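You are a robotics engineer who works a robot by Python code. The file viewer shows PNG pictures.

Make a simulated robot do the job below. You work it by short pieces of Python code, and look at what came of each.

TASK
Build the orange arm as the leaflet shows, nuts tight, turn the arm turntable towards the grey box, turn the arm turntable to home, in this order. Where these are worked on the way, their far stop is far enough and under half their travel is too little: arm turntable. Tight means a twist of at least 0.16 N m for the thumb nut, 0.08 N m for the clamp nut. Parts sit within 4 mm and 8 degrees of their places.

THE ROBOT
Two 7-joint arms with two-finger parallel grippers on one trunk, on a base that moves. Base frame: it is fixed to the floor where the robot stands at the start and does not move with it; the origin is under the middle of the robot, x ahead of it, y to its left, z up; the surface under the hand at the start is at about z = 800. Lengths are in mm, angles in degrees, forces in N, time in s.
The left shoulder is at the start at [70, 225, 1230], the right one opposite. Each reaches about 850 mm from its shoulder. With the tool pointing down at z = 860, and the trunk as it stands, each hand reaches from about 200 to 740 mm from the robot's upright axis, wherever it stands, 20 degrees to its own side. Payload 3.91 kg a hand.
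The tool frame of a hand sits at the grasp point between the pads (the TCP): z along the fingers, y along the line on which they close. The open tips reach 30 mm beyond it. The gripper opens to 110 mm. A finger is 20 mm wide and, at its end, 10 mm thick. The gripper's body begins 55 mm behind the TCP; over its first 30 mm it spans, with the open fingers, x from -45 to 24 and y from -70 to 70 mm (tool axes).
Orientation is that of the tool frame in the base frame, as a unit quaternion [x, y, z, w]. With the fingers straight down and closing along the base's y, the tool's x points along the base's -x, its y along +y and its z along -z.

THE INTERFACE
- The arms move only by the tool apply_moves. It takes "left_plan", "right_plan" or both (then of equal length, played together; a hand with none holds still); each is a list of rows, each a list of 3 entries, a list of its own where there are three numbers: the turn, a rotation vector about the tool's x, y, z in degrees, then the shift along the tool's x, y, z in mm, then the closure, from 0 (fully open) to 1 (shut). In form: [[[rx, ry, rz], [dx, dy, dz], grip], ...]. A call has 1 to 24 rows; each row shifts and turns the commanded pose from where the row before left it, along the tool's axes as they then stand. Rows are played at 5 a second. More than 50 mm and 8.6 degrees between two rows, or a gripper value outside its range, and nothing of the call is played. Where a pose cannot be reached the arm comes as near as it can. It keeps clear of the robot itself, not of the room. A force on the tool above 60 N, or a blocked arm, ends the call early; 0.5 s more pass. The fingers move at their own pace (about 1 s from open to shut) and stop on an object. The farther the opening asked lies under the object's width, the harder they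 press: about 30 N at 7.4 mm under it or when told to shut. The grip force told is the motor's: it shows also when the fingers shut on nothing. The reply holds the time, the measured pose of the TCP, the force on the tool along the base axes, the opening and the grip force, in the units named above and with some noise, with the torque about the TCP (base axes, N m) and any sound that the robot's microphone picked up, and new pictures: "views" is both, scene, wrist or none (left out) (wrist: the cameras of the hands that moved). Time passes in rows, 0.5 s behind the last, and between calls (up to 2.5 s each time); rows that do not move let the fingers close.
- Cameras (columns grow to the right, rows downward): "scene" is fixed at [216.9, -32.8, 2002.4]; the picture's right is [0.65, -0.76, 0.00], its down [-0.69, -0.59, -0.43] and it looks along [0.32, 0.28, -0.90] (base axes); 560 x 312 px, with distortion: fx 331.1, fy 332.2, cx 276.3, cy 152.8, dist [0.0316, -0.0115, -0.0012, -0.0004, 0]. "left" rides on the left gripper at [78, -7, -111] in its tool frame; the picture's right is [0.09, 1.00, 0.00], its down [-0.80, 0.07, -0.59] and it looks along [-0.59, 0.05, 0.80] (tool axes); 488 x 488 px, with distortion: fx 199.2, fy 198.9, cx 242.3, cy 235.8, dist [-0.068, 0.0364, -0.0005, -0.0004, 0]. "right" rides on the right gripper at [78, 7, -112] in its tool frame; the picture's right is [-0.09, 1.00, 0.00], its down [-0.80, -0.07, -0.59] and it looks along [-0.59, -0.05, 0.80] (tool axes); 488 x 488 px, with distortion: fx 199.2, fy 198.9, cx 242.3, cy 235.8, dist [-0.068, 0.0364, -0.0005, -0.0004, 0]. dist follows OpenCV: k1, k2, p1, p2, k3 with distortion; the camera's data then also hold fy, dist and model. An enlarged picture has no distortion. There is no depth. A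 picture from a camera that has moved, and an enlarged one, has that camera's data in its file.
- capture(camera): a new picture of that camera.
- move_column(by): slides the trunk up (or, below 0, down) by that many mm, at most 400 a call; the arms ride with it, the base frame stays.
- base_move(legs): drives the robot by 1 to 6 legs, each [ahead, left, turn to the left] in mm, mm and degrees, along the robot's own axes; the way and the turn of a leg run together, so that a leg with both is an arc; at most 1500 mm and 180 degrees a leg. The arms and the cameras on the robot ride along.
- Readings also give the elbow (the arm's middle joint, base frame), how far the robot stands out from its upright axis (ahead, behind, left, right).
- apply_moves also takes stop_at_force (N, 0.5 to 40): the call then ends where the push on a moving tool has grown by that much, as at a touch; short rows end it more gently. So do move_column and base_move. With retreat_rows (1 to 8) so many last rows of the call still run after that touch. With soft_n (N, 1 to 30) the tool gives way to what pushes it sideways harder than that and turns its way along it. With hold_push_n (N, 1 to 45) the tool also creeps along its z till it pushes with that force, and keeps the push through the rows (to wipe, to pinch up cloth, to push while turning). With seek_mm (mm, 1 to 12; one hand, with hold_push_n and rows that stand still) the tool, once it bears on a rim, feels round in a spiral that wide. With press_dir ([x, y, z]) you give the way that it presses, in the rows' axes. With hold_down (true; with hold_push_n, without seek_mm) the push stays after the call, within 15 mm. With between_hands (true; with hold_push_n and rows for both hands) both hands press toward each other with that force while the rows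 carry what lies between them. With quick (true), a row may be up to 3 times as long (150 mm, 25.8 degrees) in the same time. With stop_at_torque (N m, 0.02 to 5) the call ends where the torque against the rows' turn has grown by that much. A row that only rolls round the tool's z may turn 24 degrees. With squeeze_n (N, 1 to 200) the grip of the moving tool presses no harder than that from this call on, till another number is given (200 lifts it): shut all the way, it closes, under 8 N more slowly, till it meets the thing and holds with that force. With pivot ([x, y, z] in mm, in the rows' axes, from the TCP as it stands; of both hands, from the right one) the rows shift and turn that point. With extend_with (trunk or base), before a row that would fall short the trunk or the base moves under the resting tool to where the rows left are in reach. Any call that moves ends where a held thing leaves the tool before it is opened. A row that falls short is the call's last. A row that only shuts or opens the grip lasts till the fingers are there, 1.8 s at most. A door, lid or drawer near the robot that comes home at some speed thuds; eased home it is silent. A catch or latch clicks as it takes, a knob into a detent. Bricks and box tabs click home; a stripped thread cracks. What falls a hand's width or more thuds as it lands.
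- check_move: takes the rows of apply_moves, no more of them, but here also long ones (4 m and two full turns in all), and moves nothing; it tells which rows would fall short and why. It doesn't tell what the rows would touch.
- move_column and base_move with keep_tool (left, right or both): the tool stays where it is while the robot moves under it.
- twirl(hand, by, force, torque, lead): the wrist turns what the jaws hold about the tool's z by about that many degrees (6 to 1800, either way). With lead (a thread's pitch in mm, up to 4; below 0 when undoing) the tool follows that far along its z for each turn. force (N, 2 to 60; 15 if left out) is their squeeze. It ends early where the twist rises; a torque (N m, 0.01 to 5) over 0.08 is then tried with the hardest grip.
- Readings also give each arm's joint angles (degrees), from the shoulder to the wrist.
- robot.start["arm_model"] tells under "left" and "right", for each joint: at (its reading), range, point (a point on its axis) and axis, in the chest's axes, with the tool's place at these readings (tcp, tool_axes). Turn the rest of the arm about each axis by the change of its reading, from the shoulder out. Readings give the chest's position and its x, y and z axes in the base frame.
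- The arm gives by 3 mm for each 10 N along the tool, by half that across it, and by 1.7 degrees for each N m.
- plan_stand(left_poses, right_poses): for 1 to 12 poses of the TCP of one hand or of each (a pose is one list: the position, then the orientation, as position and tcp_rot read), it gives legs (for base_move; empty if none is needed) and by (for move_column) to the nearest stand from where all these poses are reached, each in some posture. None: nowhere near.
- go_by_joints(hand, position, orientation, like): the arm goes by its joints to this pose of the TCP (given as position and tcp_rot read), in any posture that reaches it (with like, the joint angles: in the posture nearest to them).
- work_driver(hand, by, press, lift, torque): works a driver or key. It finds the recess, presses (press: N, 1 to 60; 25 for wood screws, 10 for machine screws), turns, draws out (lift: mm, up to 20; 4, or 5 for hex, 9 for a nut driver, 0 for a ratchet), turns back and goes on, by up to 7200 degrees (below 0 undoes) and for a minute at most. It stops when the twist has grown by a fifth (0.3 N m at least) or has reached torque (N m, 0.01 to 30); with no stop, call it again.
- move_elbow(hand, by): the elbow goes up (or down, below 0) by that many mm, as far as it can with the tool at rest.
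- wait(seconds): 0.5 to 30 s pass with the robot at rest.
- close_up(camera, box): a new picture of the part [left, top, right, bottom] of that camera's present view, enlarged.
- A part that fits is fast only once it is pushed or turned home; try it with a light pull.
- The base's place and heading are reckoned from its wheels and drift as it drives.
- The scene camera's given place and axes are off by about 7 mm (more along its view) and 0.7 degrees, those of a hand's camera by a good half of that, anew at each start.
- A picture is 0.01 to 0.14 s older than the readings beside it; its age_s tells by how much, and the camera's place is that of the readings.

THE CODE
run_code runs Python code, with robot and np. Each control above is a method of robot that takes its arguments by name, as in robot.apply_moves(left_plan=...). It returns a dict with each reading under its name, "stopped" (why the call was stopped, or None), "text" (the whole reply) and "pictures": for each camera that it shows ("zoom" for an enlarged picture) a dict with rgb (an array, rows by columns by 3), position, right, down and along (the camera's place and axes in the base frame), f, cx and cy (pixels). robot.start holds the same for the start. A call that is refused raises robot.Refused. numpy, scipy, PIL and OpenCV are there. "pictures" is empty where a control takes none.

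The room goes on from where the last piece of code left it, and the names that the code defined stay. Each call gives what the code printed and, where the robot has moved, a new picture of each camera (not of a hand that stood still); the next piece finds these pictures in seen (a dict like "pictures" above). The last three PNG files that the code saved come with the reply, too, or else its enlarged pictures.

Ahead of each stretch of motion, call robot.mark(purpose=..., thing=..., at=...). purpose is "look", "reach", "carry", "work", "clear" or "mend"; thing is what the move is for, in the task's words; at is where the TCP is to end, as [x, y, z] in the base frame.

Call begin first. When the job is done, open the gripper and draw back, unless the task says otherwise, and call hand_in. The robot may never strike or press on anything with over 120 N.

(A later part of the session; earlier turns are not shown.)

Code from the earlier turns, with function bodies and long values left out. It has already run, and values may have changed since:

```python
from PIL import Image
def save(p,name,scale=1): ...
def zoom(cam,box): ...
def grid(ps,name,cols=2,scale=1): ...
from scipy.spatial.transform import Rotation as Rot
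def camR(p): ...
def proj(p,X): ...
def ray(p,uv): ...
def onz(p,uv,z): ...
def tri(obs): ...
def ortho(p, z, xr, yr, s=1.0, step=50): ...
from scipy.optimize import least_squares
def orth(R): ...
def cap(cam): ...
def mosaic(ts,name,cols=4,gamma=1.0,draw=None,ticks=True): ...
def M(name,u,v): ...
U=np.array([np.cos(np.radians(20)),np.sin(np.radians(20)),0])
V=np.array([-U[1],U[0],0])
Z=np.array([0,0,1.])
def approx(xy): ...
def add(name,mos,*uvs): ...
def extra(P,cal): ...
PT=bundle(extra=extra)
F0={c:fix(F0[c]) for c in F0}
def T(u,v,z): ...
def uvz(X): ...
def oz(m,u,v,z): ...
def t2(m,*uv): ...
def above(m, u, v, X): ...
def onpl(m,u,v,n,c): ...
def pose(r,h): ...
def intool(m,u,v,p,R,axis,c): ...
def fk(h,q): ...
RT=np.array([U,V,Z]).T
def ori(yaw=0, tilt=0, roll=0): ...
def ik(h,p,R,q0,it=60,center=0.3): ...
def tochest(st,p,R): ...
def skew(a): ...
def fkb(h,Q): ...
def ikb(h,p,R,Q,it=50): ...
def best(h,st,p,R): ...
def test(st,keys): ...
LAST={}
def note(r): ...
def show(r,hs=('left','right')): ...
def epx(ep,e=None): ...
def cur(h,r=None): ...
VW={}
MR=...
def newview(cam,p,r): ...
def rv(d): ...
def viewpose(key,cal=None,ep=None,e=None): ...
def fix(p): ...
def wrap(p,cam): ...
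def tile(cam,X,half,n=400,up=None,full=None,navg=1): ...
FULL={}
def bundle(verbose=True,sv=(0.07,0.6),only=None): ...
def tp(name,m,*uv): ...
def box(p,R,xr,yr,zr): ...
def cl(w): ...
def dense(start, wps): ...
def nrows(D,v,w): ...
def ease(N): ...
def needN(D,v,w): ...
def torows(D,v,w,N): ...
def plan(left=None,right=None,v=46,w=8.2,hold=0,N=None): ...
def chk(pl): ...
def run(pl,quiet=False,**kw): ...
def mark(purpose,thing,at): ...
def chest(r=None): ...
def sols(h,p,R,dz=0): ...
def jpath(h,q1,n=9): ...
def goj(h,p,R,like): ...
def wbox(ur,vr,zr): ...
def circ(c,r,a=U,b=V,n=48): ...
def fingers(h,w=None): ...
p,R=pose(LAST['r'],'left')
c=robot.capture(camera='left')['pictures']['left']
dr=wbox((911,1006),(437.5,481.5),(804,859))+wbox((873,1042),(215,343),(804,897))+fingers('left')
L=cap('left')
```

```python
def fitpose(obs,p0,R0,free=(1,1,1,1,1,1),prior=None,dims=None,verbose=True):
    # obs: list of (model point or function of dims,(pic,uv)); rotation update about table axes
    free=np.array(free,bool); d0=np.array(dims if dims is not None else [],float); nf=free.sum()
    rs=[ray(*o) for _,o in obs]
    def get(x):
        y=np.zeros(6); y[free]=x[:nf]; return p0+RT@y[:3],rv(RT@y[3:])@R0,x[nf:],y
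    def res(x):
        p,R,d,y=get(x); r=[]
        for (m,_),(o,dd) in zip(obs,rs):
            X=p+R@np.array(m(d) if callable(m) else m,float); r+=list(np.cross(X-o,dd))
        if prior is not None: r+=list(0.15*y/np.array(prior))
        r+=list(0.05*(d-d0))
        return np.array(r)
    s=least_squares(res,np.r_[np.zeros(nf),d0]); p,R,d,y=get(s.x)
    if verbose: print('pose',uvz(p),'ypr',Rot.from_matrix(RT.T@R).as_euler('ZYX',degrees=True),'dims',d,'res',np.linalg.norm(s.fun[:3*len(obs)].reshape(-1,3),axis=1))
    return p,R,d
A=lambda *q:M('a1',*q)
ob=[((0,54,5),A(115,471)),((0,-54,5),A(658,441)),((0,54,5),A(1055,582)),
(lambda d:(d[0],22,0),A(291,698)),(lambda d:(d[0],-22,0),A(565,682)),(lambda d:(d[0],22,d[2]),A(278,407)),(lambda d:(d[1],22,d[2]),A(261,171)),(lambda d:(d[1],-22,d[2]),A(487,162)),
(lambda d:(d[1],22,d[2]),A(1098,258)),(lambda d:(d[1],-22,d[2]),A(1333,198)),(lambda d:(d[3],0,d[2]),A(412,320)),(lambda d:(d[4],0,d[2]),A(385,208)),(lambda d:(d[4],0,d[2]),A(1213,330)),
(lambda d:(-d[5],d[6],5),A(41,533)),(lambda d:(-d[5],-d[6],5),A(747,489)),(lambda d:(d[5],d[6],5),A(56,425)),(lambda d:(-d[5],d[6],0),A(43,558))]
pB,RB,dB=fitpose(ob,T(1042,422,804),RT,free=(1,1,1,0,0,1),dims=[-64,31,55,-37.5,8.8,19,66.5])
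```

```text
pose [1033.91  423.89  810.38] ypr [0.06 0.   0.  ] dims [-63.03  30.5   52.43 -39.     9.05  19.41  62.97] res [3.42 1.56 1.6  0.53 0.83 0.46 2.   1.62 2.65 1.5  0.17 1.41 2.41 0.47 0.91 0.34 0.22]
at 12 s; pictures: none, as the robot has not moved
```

```python
obL=[o for o in ob if o[1][0]['cam']=='left']; obS=[o for o in ob if o[1][0]['cam']=='scene']
pB,RB,dB=fitpose(obL,T(1042,422,804),RT,free=(1,1,1,0,0,1),dims=[-64,31,55,-37.5,8.8,19,66.5])
pB,RB,dB=fitpose(obL,T(1042,422,804),RT,free=(1,1,1,1,1,1),dims=[-64,31,55,-37.5,8.8,19,66.5])
pB,RB,dB=fitpose(obS,T(1042,422,804),RT,free=(1,1,0,0,0,1),dims=[-64,31,55,-37.5,8.8,19,66.5])
for q in [(115,471),(658,441),(1055,582),(41,533),(747,489),(56,425)]: print(uvz(oz('a1',*q,809)))
for q in [(291,698),(565,682)]: print(uvz(oz('a1',*q,804)))
for q in [(278,407),(261,171),(487,162),(1098,258),(1333,198)]: print(uvz(oz('a1',*q,859)))
```

```text
pose [1044.11  422.13  803.85] ypr [-0.67  0.    0.  ] dims [-65.36  29.37  54.11 -39.4    7.85  19.81  65.92] res [0.68 0.3  0.51 0.26 0.55 0.29 0.52 0.19 0.06 0.34 0.5  0.36 0.57]
pose [1044.86  421.92  803.57] ypr [-0.8  -0.82 -0.39] dims [-64.65  27.09  54.96 -39.47   6.32  19.52  66.2 ] res [0.47 0.3  0.59 0.53 0.21 0.22 0.23 0.06 0.07 0.26 0.15 0.33 0.39]
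pose [1038.18  428.67  804.  ] ypr [-0.38  0.    0.  ] dims [-64.    31.43  53.87 -37.5    9.85  19.    66.5 ] res [0.08 0.62 0.81 0.13]
[1044.67  475.44  809.  ]
[1043.65  368.33  809.  ]
[1038.55  482.75  809.  ]
[1024.54  487.91  809.  ]
[1024.19  356.19  809.  ]
[1064.08  488.05  809.  ]
[979.28 445.31 804.  ]
[978.12 400.74 804.  ]
[976.81 445.48 859.  ]
[1071.1   444.13  859.  ]
[1070.89  399.7   859.  ]
[1068.95  450.59  859.  ]
[1068.51  405.09  859.  ]
at 12 s; pictures: none, as the robot has not moved
```

```python
pl,Rl=cur('left'); pc=viewpose(cap('left')['key'])[0]
cR=viewpose(cap('left')['key'])[1]
cube=box(pc,cR.T,(-13,13),(-13,13),(-26,0))
dr=cube+box(pl,Rl,(-24,24),(-60,60),(-115,-62))
mosaic([tile('left',T(875.7,344.5,804),30,n=533,up=Z),tile('left',T(875.7,344.5,897),30,n=533,up=Z),tile('left',T(1043.7,341,850),60,n=533,up=Z),tile('scene',pc,40,n=533,up=U),tile('right',pc,40,n=533,up=U),tile('right',T(875.7,344.5,850),70,n=533,up=Z)],'a2',3,gamma=.6,draw=dr+[T(875.7,344.5,804),T(875.7,344.5,897.6),T(1043.7,341,804),T(1043.7,341,897.6)])
```

```text
at 12 s; pictures: a2.png
```

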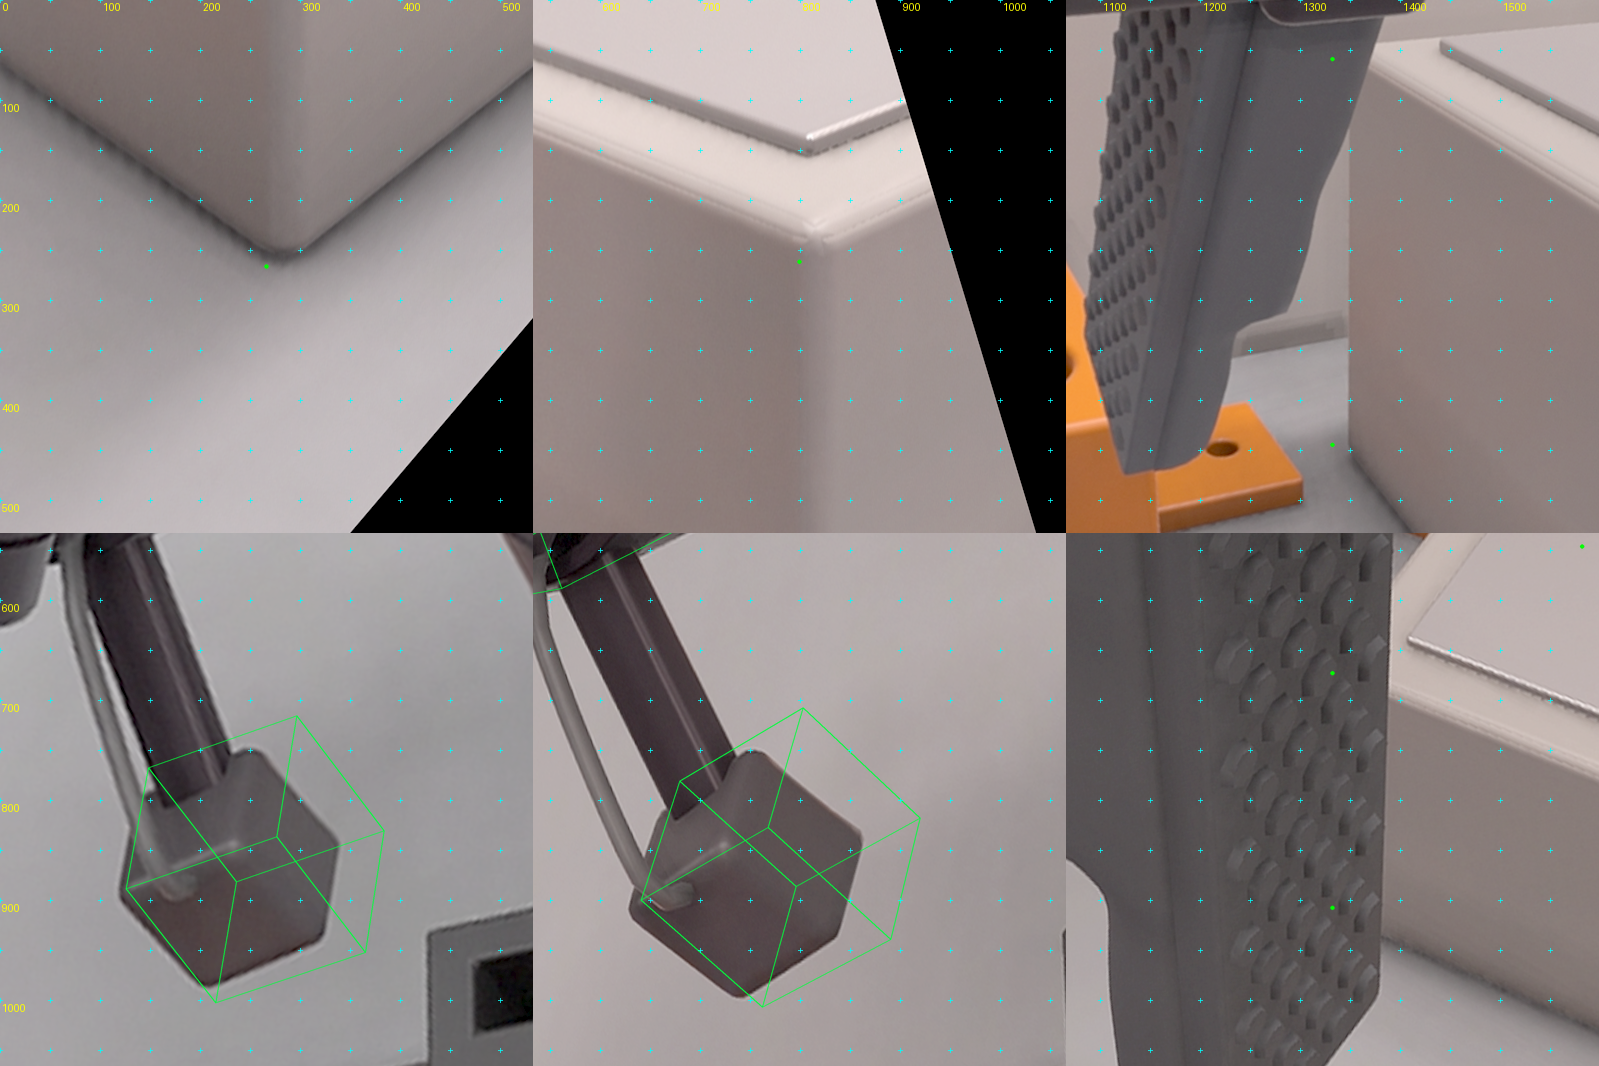

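```python
r=note(robot.wait(seconds=1.0)); show(r,['left'])
mosaic([tile('left',T(1020,423,835),70,n=800,up=Z),tile('scene',T(1040,435,850),70,n=800,up=U)],'a1',2)
```

```text
t 12.9 stopped: None
left uvz [906.26 457.89 917.53] z [ 0.54 -0.   -0.84] x [-0.84  0.   -0.54] w 70.0 gf 0.0 F [-0.34  0.12  0.06] M [ 0.01 -0.03 -0.01] q [  95   44 -120   65  -39   -3  121]
at 13 s; pictures: scene, a1.png
```

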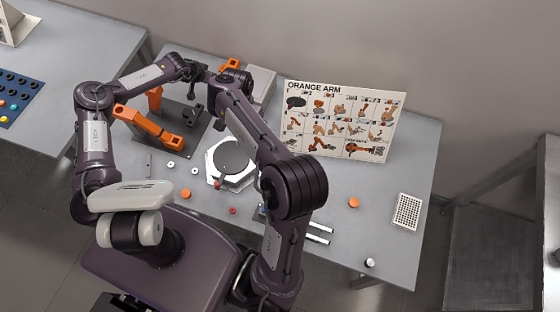

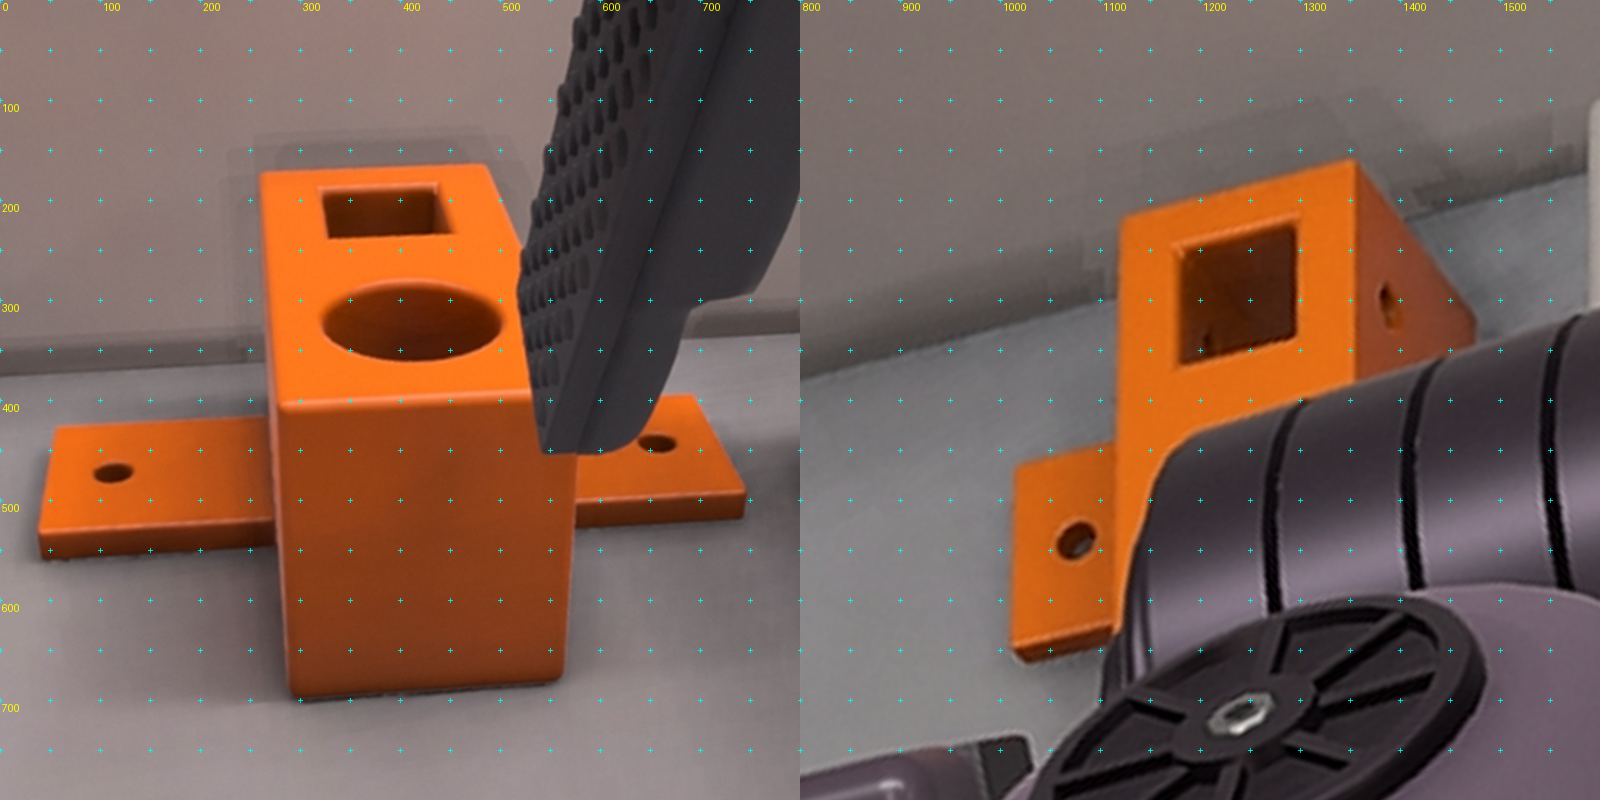

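```python
ob=[((0,54,5),A(114,473)),((0,-54,5),A(657,443)),((0,54,5),A(1076,540)),
(lambda d:(d[0],22,0),A(289,699)),(lambda d:(d[0],-22,0),A(564,683)),(lambda d:(d[0],22,d[2]),A(277,408)),(lambda d:(d[1],22,d[2]),A(260,172)),(lambda d:(d[1],-22,d[2]),A(486,164)),
(lambda d:(d[1],22,d[2]),A(1121,217)),(lambda d:(d[1],-22,d[2]),A(1356,159)),(lambda d:(d[3],0,d[2]),A(411,321)),(lambda d:(d[4],0,d[2]),A(384,209)),(lambda d:(d[4],0,d[2]),A(1236,290)),
(lambda d:(-d[5],d[6],5),A(39,534)),(lambda d:(-d[5],-d[6],5),A(746,490)),(lambda d:(d[5],d[6],5),A(55,427)),(lambda d:(-d[5],d[6],0),A(41,560))]
pB,RB,dB=fitpose(ob,T(1042,422,804),RT,free=(1,1,1,0,0,1),dims=[-64,31,55,-37.5,8.8,19,66.5])
Rb=ori(-0.6,44); tip=T(1021,422.6,829); Gb=tip-30*Rb[:,2]
pl_=plan(left=[(Gb-55*Rb[:,2],Rb,64,20),(Gb,Rb,64)],v=30); r=chk(pl_)
if 'would fall short' not in r['text']:
    mark('reach','shoulder block',Gb); run(pl_)
```

```text
pose [1044.22  422.76  803.85] ypr [-0.44  0.    0.  ] dims [-65.64  31.61  53.98 -39.68   9.99  20.12  65.76] res [1.12 0.41 2.09 0.48 0.47 0.29 0.9  1.69 2.05 0.73 0.12 1.15 1.58 0.39 0.64 0.69 0.69]
6 rows: every row is in reach
t 14.7 stopped: None
left uvz [1003.25  425.01  849.12] z [ 0.69 -0.   -0.72] x [-0.72  0.01 -0.69] w 63.7 gf 0.1 F [-0.32 -0.31 -0.5 ] M [-0.02  0.02  0.  ] q [  75   16 -120   16  -21   10  120]
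  | left joints allow a turn about the tool's z of: [310.0, -70.0]
at 15 s; pictures: scene, left
```

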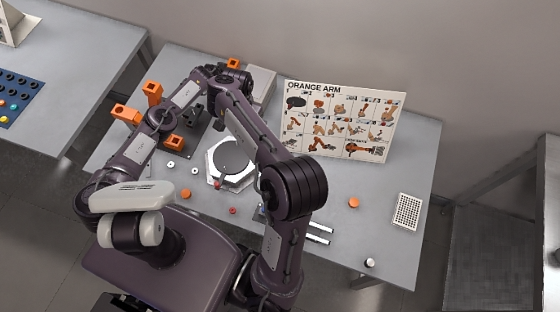

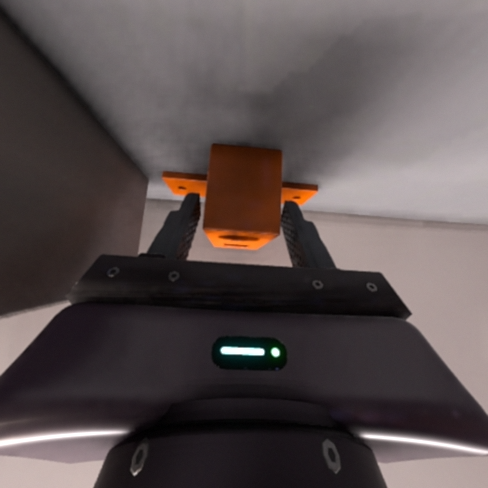

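```python
def grip(h,w,n=1,**kw):
    return run({h+'_plan':[[[0,0,0],[0,0,0],cl(w)]]*n},**kw)
r=grip('left',0)
mosaic([tile('left',T(1010,423,830),75,n=1000,up=Z)],'a1',1,draw=fingers('left'))
```

```text
t 16.2 stopped: None
left uvz [1003.21  424.92  849.02] z [ 0.69 -0.01 -0.72] x [-0.72  0.   -0.69] w 45.7 gf 30.0 F [0.09 0.19 0.83] M [ 0.01  0.03 -0.01] q [  74   15 -120   15  -21   10  119]
  | left joints allow a turn about the tool's z of: [310.0, -70.0]
at 16 s; pictures: scene, left, a1.png
```

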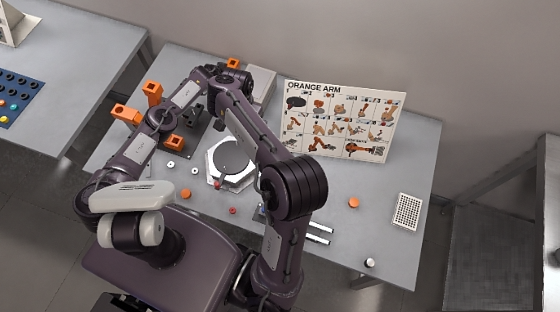

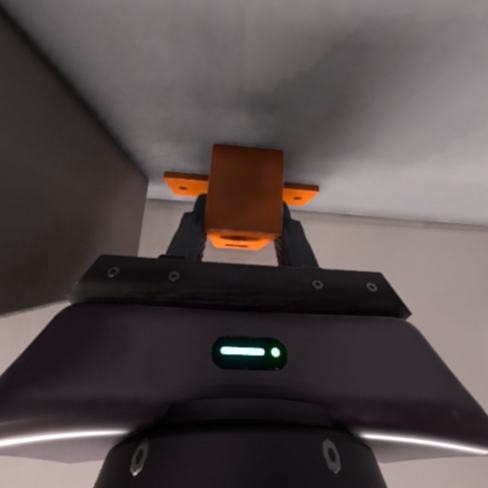

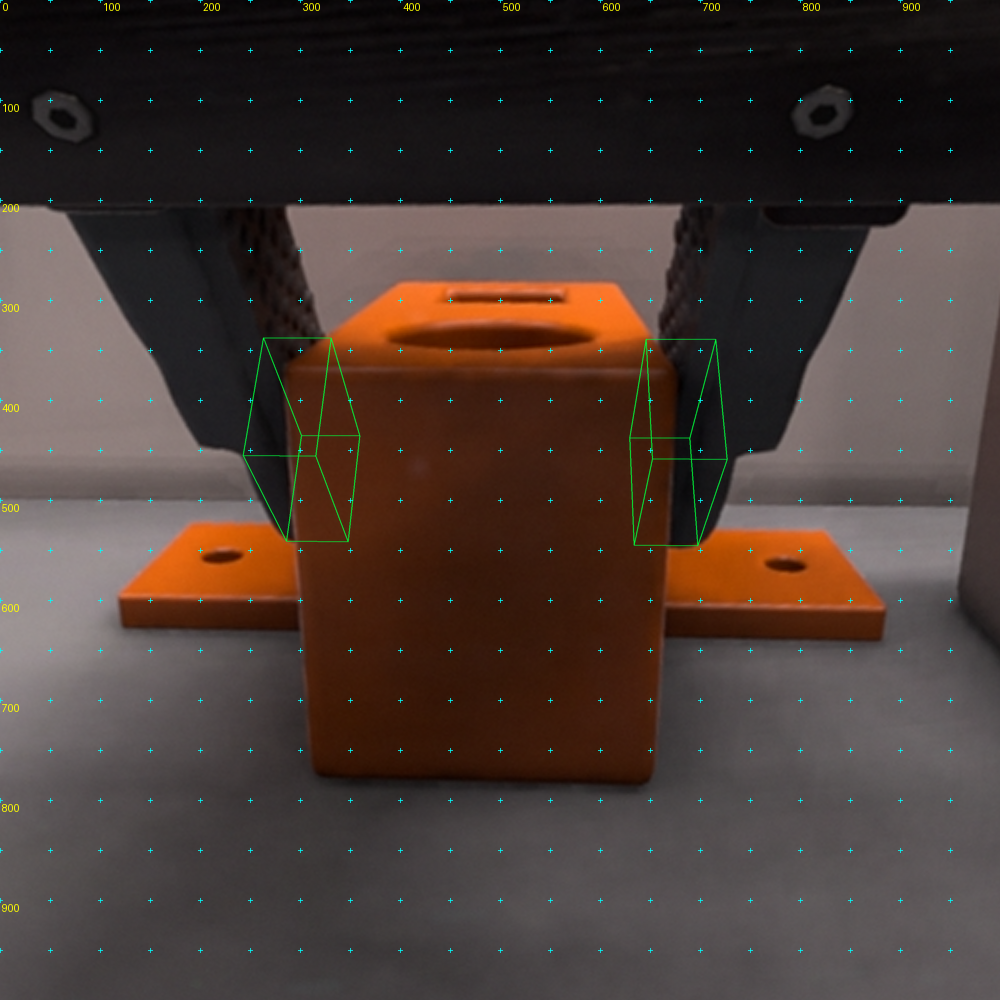

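```python
ob=[((0,54,5),A(222,555)),((0,-54,5),A(786,564)),(lambda d:(d[0],22.5,0),A(313,776)),(lambda d:(d[0],-22.5,0),A(653,785)),(lambda d:(d[0],22.5,d[2]),A(286,364)),(lambda d:(d[0],-22.5,d[2]),A(679,369)),
(lambda d:(d[1],22.5,d[2]),A(400,282)),(lambda d:(d[1],-22.5,d[2]),A(617,283)),(lambda d:(d[3],0,d[2]),A(492,335)),
(lambda d:(-d[5],d[6],5),A(119,597)),(lambda d:(-d[5],-d[6],5),A(886,607)),(lambda d:(d[5],d[6],5),A(190,523)),(lambda d:(d[5],-d[6],5),A(825,531)),(lambda d:(-d[5],d[6],0),A(121,628)),(lambda d:(-d[5],-d[6],0),A(883,640))]
pB,RB,dB=fitpose(ob,T(1042,422,804),RT,free=(1,1,1,0,0,1),dims=[-64,31,55,-37.5,8.8,19,66.5])
def inhand(h,p,R): tp_,tR=cur(h); return tR.T@(p-tp_),tR.T@R
def tcpfor(ih,p,R): tR=R@ih[1].T; return p-tR@ih[0],tR
IH=inhand('left',pB,RB); print(IH[0])
def yawR(a): return RT@Rot.from_euler('z',a,degrees=True).as_matrix()
C=(PT['s1']+PT['s2'])/2; ZD=C[2]-21.4; print(uvz(C),ZD)
Pp,Rp=tcpfor(IH,C+Z*9,yawR(-90+0.1)); print(uvz(Pp))
p,R=cur('left')
wps=[(T(985,428,905),R,None,30),(T(900,420,972),ori(-15,44),None,60),(T(700,330,982),ori(-72,44),None,60),(Pp,Rp)]
pl_=plan(left=wps); r=chk(pl_)
if 'would fall short' not in r['text']:
    mark('carry','shoulder block',Pp-Z*30); run(pl_)
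```

```text
pose [1045.4   423.79  800.9 ] ypr [-0.4  0.   0. ] dims [-64.65  31.89  54.41 -39.44   8.8   19.62  66.49] res [0.53 0.33 0.04 0.38 0.32 0.05 0.32 0.21 0.17 0.25 0.52 0.45 0.14 0.74 0.61]
[ 2.88 -0.68 63.93]
[625.88 243.83 898.1 ] 876.6974951959288
[626.63 286.02 955.22]
15 rows: every row is in reach
t 20.0 stopped: None
left uvz [624.34 286.47 953.75] z [-0.   -0.69 -0.73] x [-0.    0.73 -0.69] w 45.7 gf 29.7 F [-0.03 -0.09 -2.5 ] M [ 0.03 -0.   -0.01] q [ 84  72 -97 113 -47  23  51]
  | left joints allow a turn about the tool's z of: [220.0, -120.0]
at 20 s; pictures: scene, left
```

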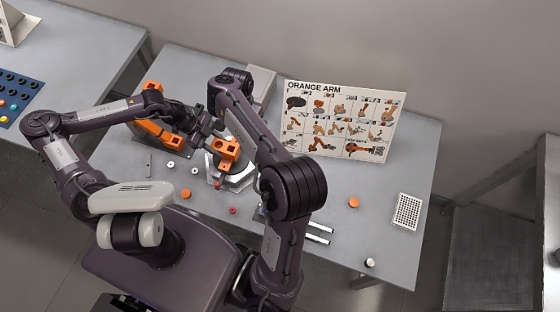

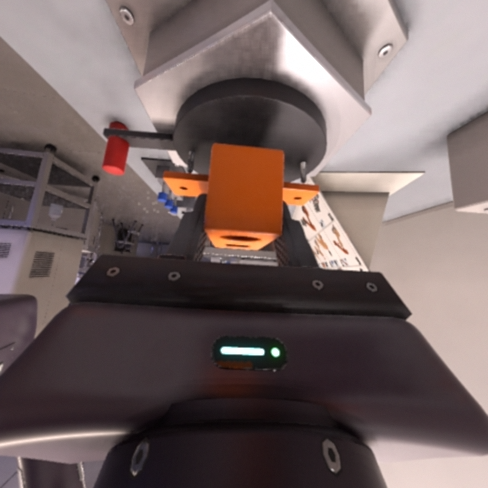

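```python
def held(h,ih): p,R=cur(h); return p+R@ih[0],R@ih[1]
pb,Rb_=held('left',IH); hs=[pb+Rb_@[0,54,5],pb+Rb_@[0,-54,5]]; print(uvz(np.array(hs)))
dr=[circ(x,3.5) for x in hs]+[circ(PT[k],2.5) for k in('s1','s2')]
mosaic([tile('left',PT['s1']+Z*2,28,n=533,up=Z),tile('left',C-Z*5,90,n=533,up=Z),tile('left',PT['s2']+Z*2,28,n=533,up=Z),tile('right',hs[1],25,n=533,up=U),tile('right',hs[0],25,n=533,up=U),tile('scene',hs[1],25,n=533,up=U)],'a1',3,gamma=.75,draw=dr)
```

```text
[[677.49 244.62 910.28]
 [569.49 244.51 910.44]]
at 20 s; pictures: a1.png
```

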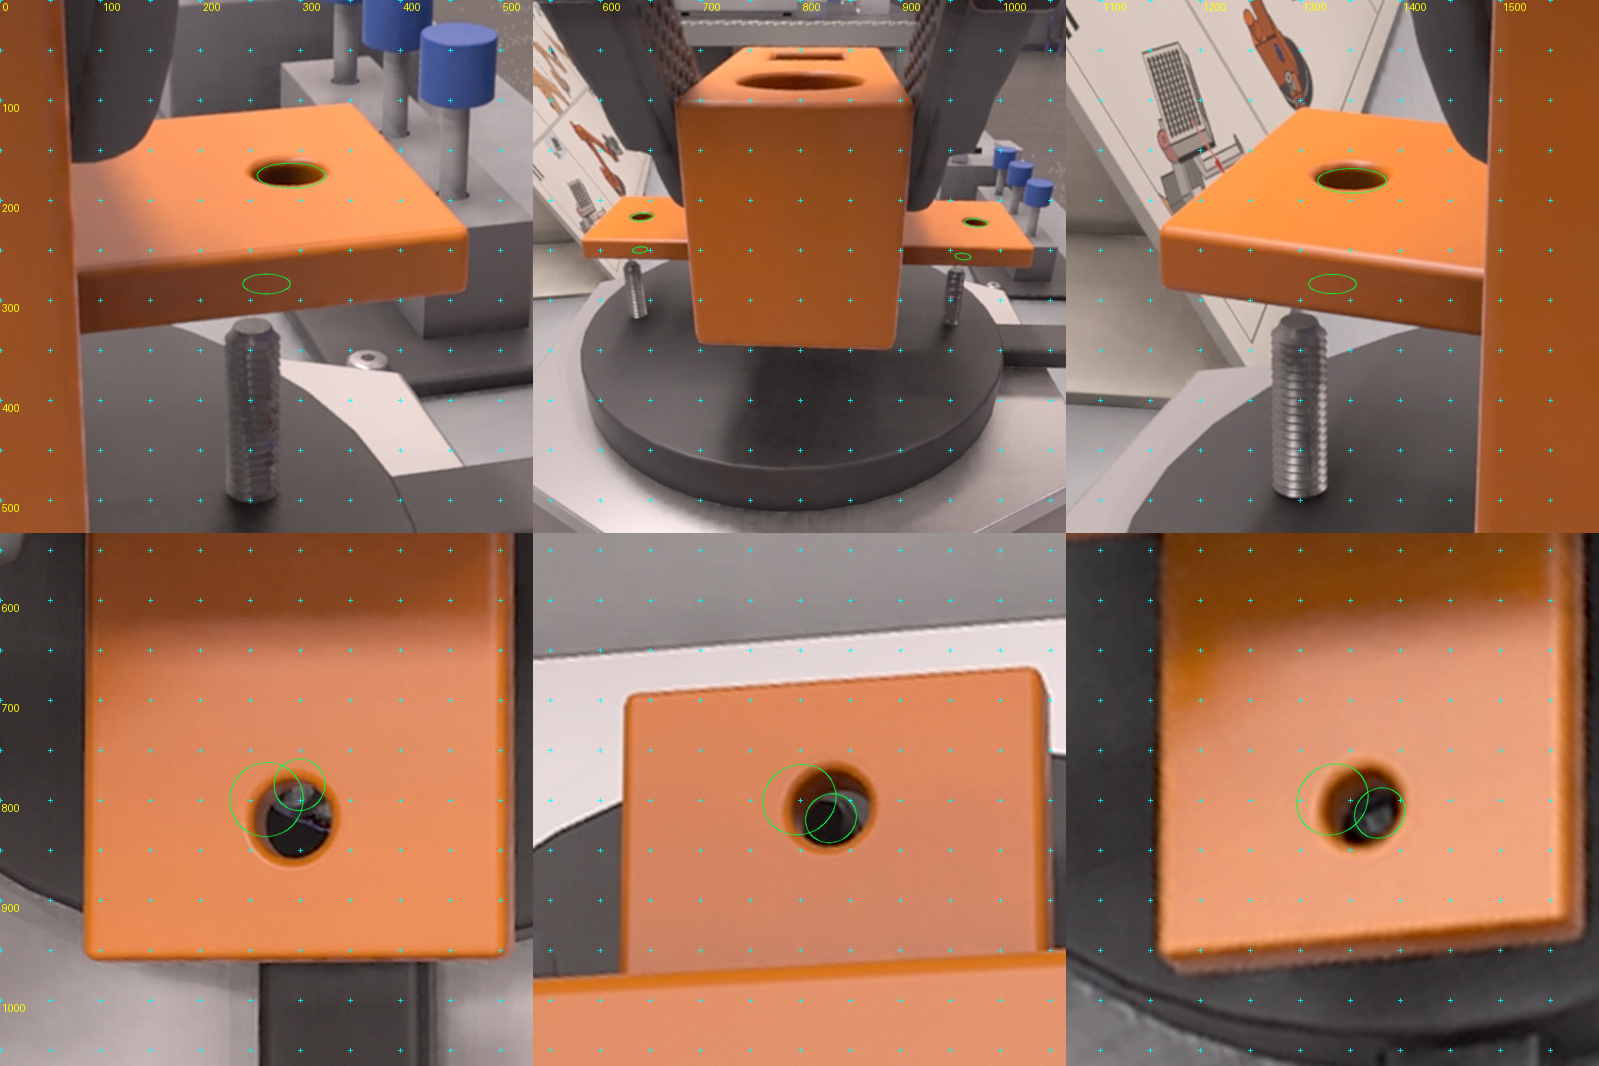

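```python
def locate(pairs,sv=(0.25,2.5),verbose=True):
    # pairs: (world point,(pic,uv)) all in one view; refines that view's pose error
    key=pairs[0][1][0]['key']
    od=[p['Rv'].T@np.array([(uv[0]-p['cx'])/p['f'],(uv[1]-p['cy'])/p['f'],1]) for _,(p,uv) in pairs]; od=np.array([d/np.linalg.norm(d) for d in od]); X=np.array([x for x,_ in pairs])
    def res(e):
        pc,Rc=viewpose(key,e=e); Y=(X-pc)@Rc.T
        return np.r_[(np.cross(Y,od)/0.2).ravel(),e/np.array([sv[0]]*3+[sv[1]]*3)]
    s=least_squares(res,np.zeros(6)); VW[key]['e']=s.x
    if verbose:
        a,Ra=viewpose(key,e=np.zeros(6)); b,Rb2=viewpose(key)
        print('view shift uvz',uvz(b-a),'rot',uvz(np.degrees(Rot.from_matrix(Rb2.T@Ra).as_rotvec())),'res',np.linalg.norm(s.fun[:-6].reshape(-1,3),axis=1)*.2)
p2=(PT['p1']+PT['p3'])/2
locate([(PT['s1'],A(252,326)),(PT['s2'],A(1299,320)),(PT['p1'],A(458,37)),(PT['rs1'],A(367,357)),(PT['p3'],A(1005,152)),(p2,A(1021,166))])
h1_=tp('near hole','a1',(287,172),(293,818),(1363,806)); h2_=tp('far hole','a1',(1349,177),(832,806))
tp('near hole RS','a1',(293,818),(1363,806))
print('base',uvz(above('a1',251,493,PT['s1'])),uvz(above('a1',1300,489,PT['s2'])))
print('err near',uvz(PT['s1']-h1_),'far',uvz(PT['s2']-h2_))
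p,R=pose(LAST['r'],'left'); c=robot.capture(camera='left')['pictures']['left']; print(R.T@(c['position']-p), np.degrees(Rot.from_matrix(orth(camR(c))@R@MR['left'].T).as_rotvec()))
```

```text
view shift uvz [-2.23 -1.8   1.7 ] rot [-0.53 -0.02 -0.07] res [0.32 0.32 0.64 0.89 1.03 0.3 ]
near hole              [567.32 240.91 913.64] [0.18, 0.4, 0.45]
far hole               [675.58 240.9  913.43] [0.16, 0.16]
near hole RS           [567.65 241.18 912.5 ] [0.38, 0.38]
base [571.91 243.7  877.75] [679.84 243.95 877.63]
err near [  4.58   2.79 -15.53] far [  4.26   3.05 -15.35]
[  77.66   -7.47 -110.56] [0.1  0.23 0.19]
at 20 s; pictures: none, as the robot has not moved
```

```python
def rel(h,du=0,dv=0,dz=0,w=None,rot=None,about=None,blend=30):
    p,R=cur(h)
    if rot is not None:
        dR=rv(RT@np.array(rot,float)); c=p if about is None else about; p=c+dR@(p-c); R=dR@R
    return (p+T(du,dv,dz),R,w,blend)
run(plan(left=[rel('left',4.3,2.9,-8.3)],v=6))
hs=[PT['s1']+Z*7,PT['s2']+Z*7]
mosaic([tile('left',hs[0],20,n=533,up=Z),tile('left',C-Z*5,90,n=533,up=Z),tile('left',hs[1],20,n=533,up=Z),tile('right',hs[0],12,n=533,up=U),tile('right',hs[1],12,n=533,up=U),tile('scene',hs[0],12,n=533,up=U)],'a1',3,gamma=.75)
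```

```text
t 20.8 stopped: None
left uvz [627.38 288.99 947.74] z [-0.01 -0.69 -0.72] x [-0.    0.72 -0.69] w 45.7 gf 30.5 F [ 0.05  0.73 -1.2 ] M [0.05 0.01 0.  ] q [ 83  72 -97 112 -46  23  50]
  | left joints allow a turn about the tool's z of: [220.0, -120.0]
at 21 s; pictures: scene, left, a1.png
```

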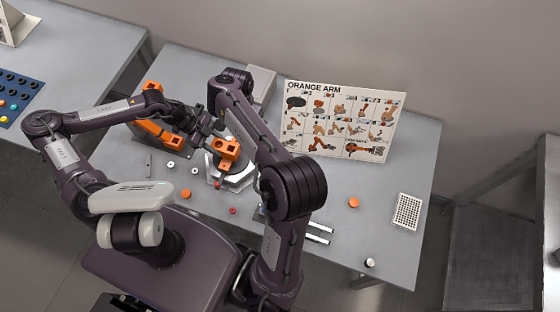

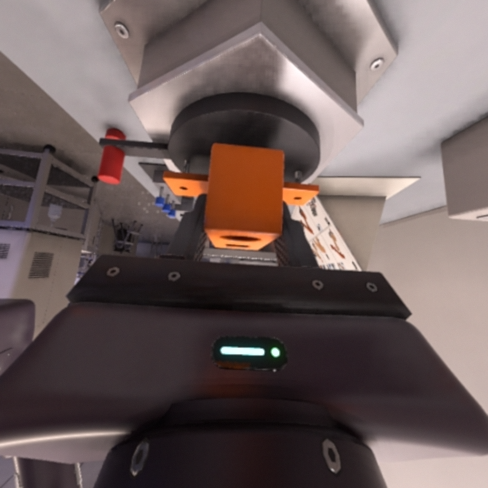

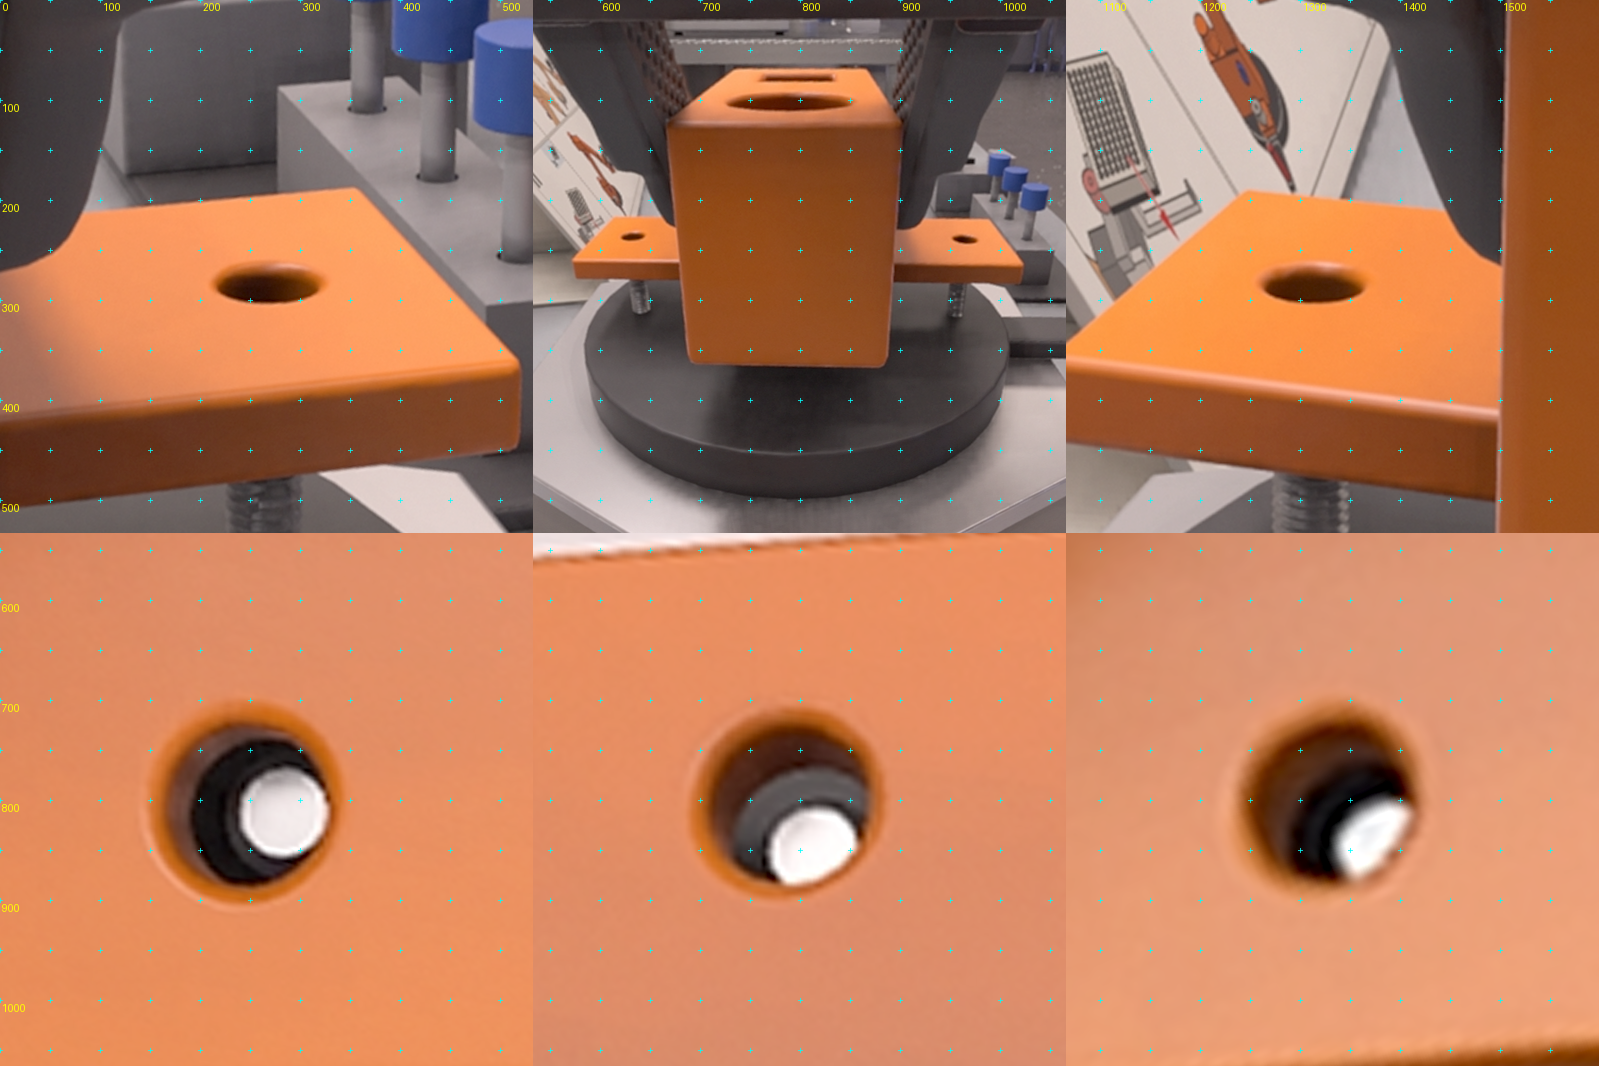

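```python
print('studs',uvz(oz('a1',284,812,PT['s1'][2])),uvz(oz('a1',814,846,PT['s2'][2])))
for z in (904,905.3,907): print(z,uvz(oz('a1',243,803,z)),uvz(oz('a1',786,803,z)),uvz(oz('a1',1325,800,z)))
locate([(PT['s1']-Z*20.4,A(957,316)),(PT['s2']-Z*20.4,A(642,311)),(PT['p1'],A(1035,186)),(PT['p3'],A(999,156)),(p2,A(1015,171))])
tp('near hole','a1',(270,283),(243,803),(1325,800)); tp('far hole','a1',(1313,282),(786,803))
```

```text
studs [571.93 244.22 898.11] [680.1  244.61 898.08]
904 [571.84 244.98 904.  ] [680.09 244.76 904.  ] [572.28 244.38 904.  ]
905.3 [571.73 244.72 905.3 ] [679.61 244.51 905.3 ] [571.83 243.97 905.3 ]
907 [571.57 244.39 907.  ] [678.98 244.17 907.  ] [571.24 243.44 907.  ]
view shift uvz [ 0.53 -3.76  0.27] rot [-0.12  0.07 -0.15] res [0.23 0.11 0.62 0.13 0.6 ]
near hole              [572.01 244.11 905.87] [0.69, 0.59, 0.44]
far hole               [679.59 244.43 905.94] [0.2, 0.2]
at 21 s; pictures: none, as the robot has not moved
```

```python
mark('carry','shoulder block',cur('left')[0]-Z*24)
run(plan(left=[rel('left',0.5,0,-2,blend=1),rel('left',0.5,0,-29)],v=4),stop_at_force=6)
mosaic([tile('left',C-Z*15,90,n=800,up=Z),tile('right',C-Z*10,75,n=800,up=U)],'a1',2,gamma=.75)
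```

```text
t 23.0 stopped: stopped in row 8 (left hand): the force on the tool changed by as much as was asked; the commanded pose now lies on the row's line, as far along as the tool got
left uvz [629.37 289.22 925.64] z [-0.01 -0.69 -0.72] x [-0.    0.72 -0.69] w 45.7 gf 29.8 F [ 0.34  0.94 -1.1 ] M [0.05 0.06 0.  ] q [ 80  70 -98 110 -44  22  48]
  | left joints allow a turn about the tool's z of: [220.0, -130.0]
  | stopped in row 8 (left hand): the force on the tool changed by as much as was asked; the commanded pose now lies on the row's line, as far along as the tool got
at 23 s; pictures: scene, left, a1.png
```

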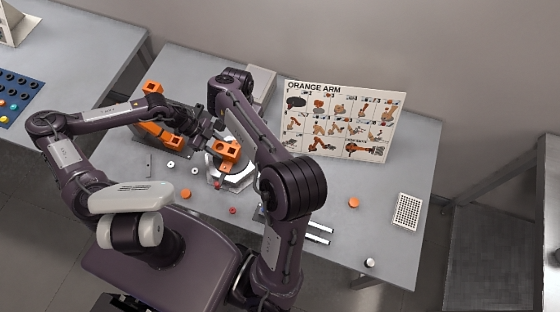

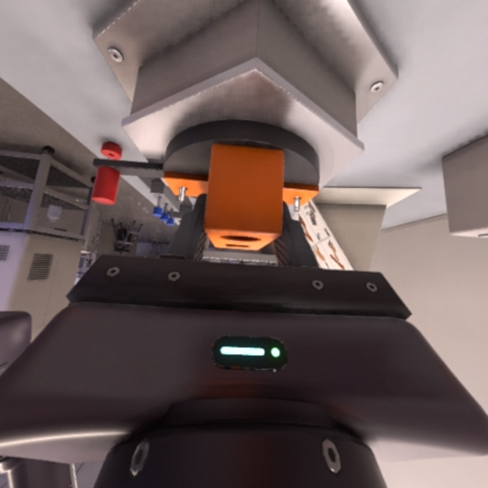

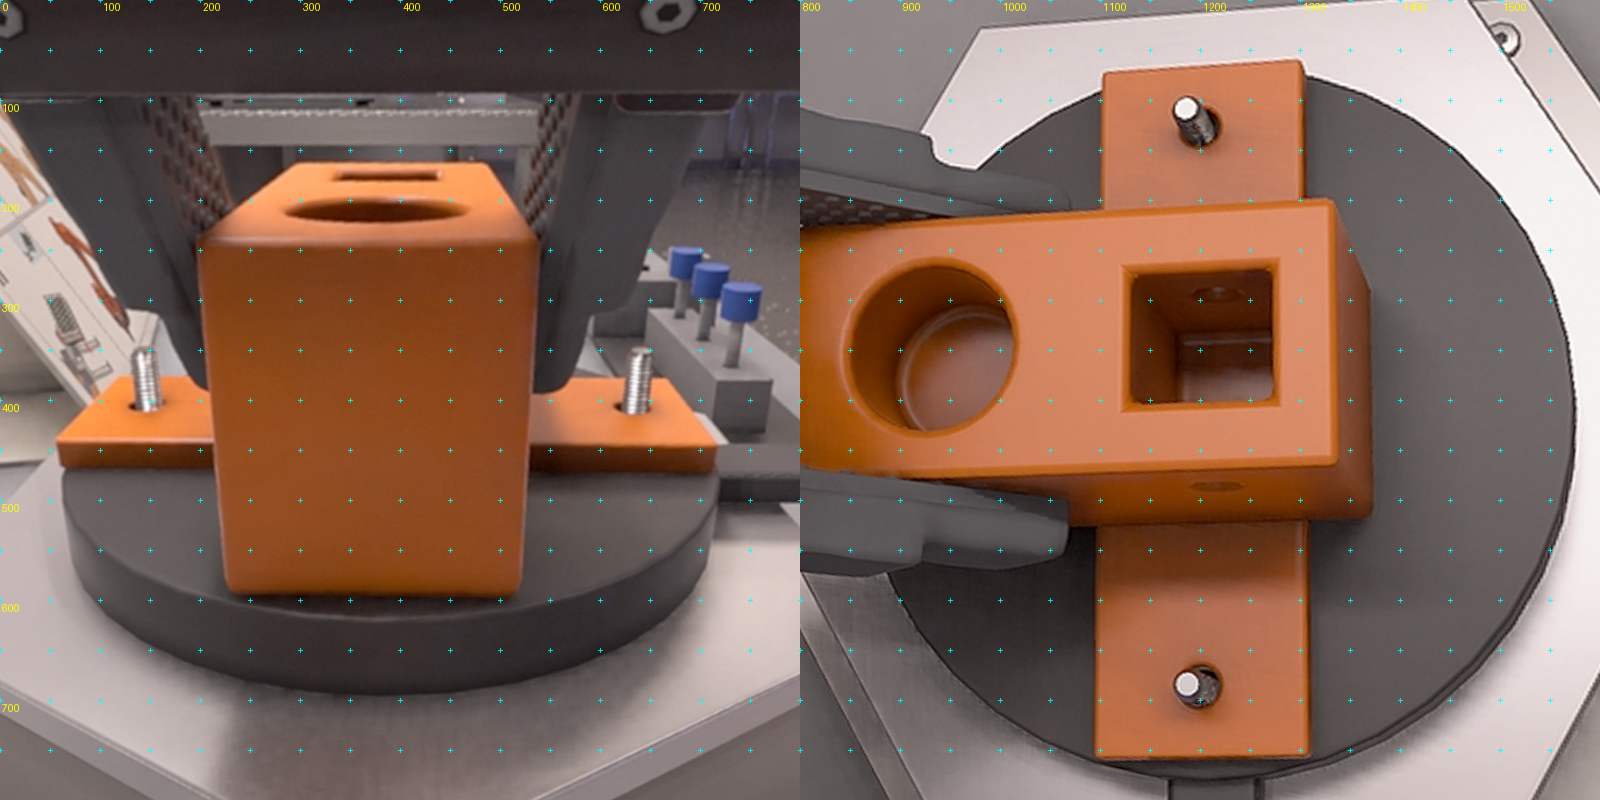

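```python
mark('clear','shoulder block',cur('left')[0])
grip('left',58,quiet=True)
p,R=cur('left'); N1=PT['n1']
Lw=[(p-R[:,2]*55,R,58,25),(T(590,365,975),ori(-108,20),50,50),(N1+Z*58,ori(-128,0),44)]
Rw=[(T(630,80,1140),ori(-90),80,60),(T(645,15,1060),ori(-179),46)]
pl_=plan(left=Lw,right=Rw); r=chk(pl_)
if 'would fall short' not in r['text']:
    mark('reach','thumb nut',N1+Z*20); run(pl_)
```

```text
23 rows: every row is in reach
t 29.6 stopped: None
left uvz [545.2  371.11 874.94] z [ 0. -0. -1.] x [ 0.61  0.79 -0.  ] w 44.8 gf 0.1 F [-0.68 -0.39  0.  ] M [-0.02 -0.03  0.03] q [  87   65 -106  124  -75  -12   26]
right uvz [ 643.83   13.71 1061.72] z [ 0.  0. -1.] x [1.   0.01 0.  ] w 46.3 gf 0.1 F [-0.68 -0.39 -0.5 ] M [0.03 0.01 0.04] q [ 125   24 -118   99  -72   29  -23]
  | left joints allow a turn about the tool's z of: [200.0, -140.0]
  | right joints allow a turn about the tool's z of: [200.0, -160.0]
at 30 s; pictures: scene, right, left
```

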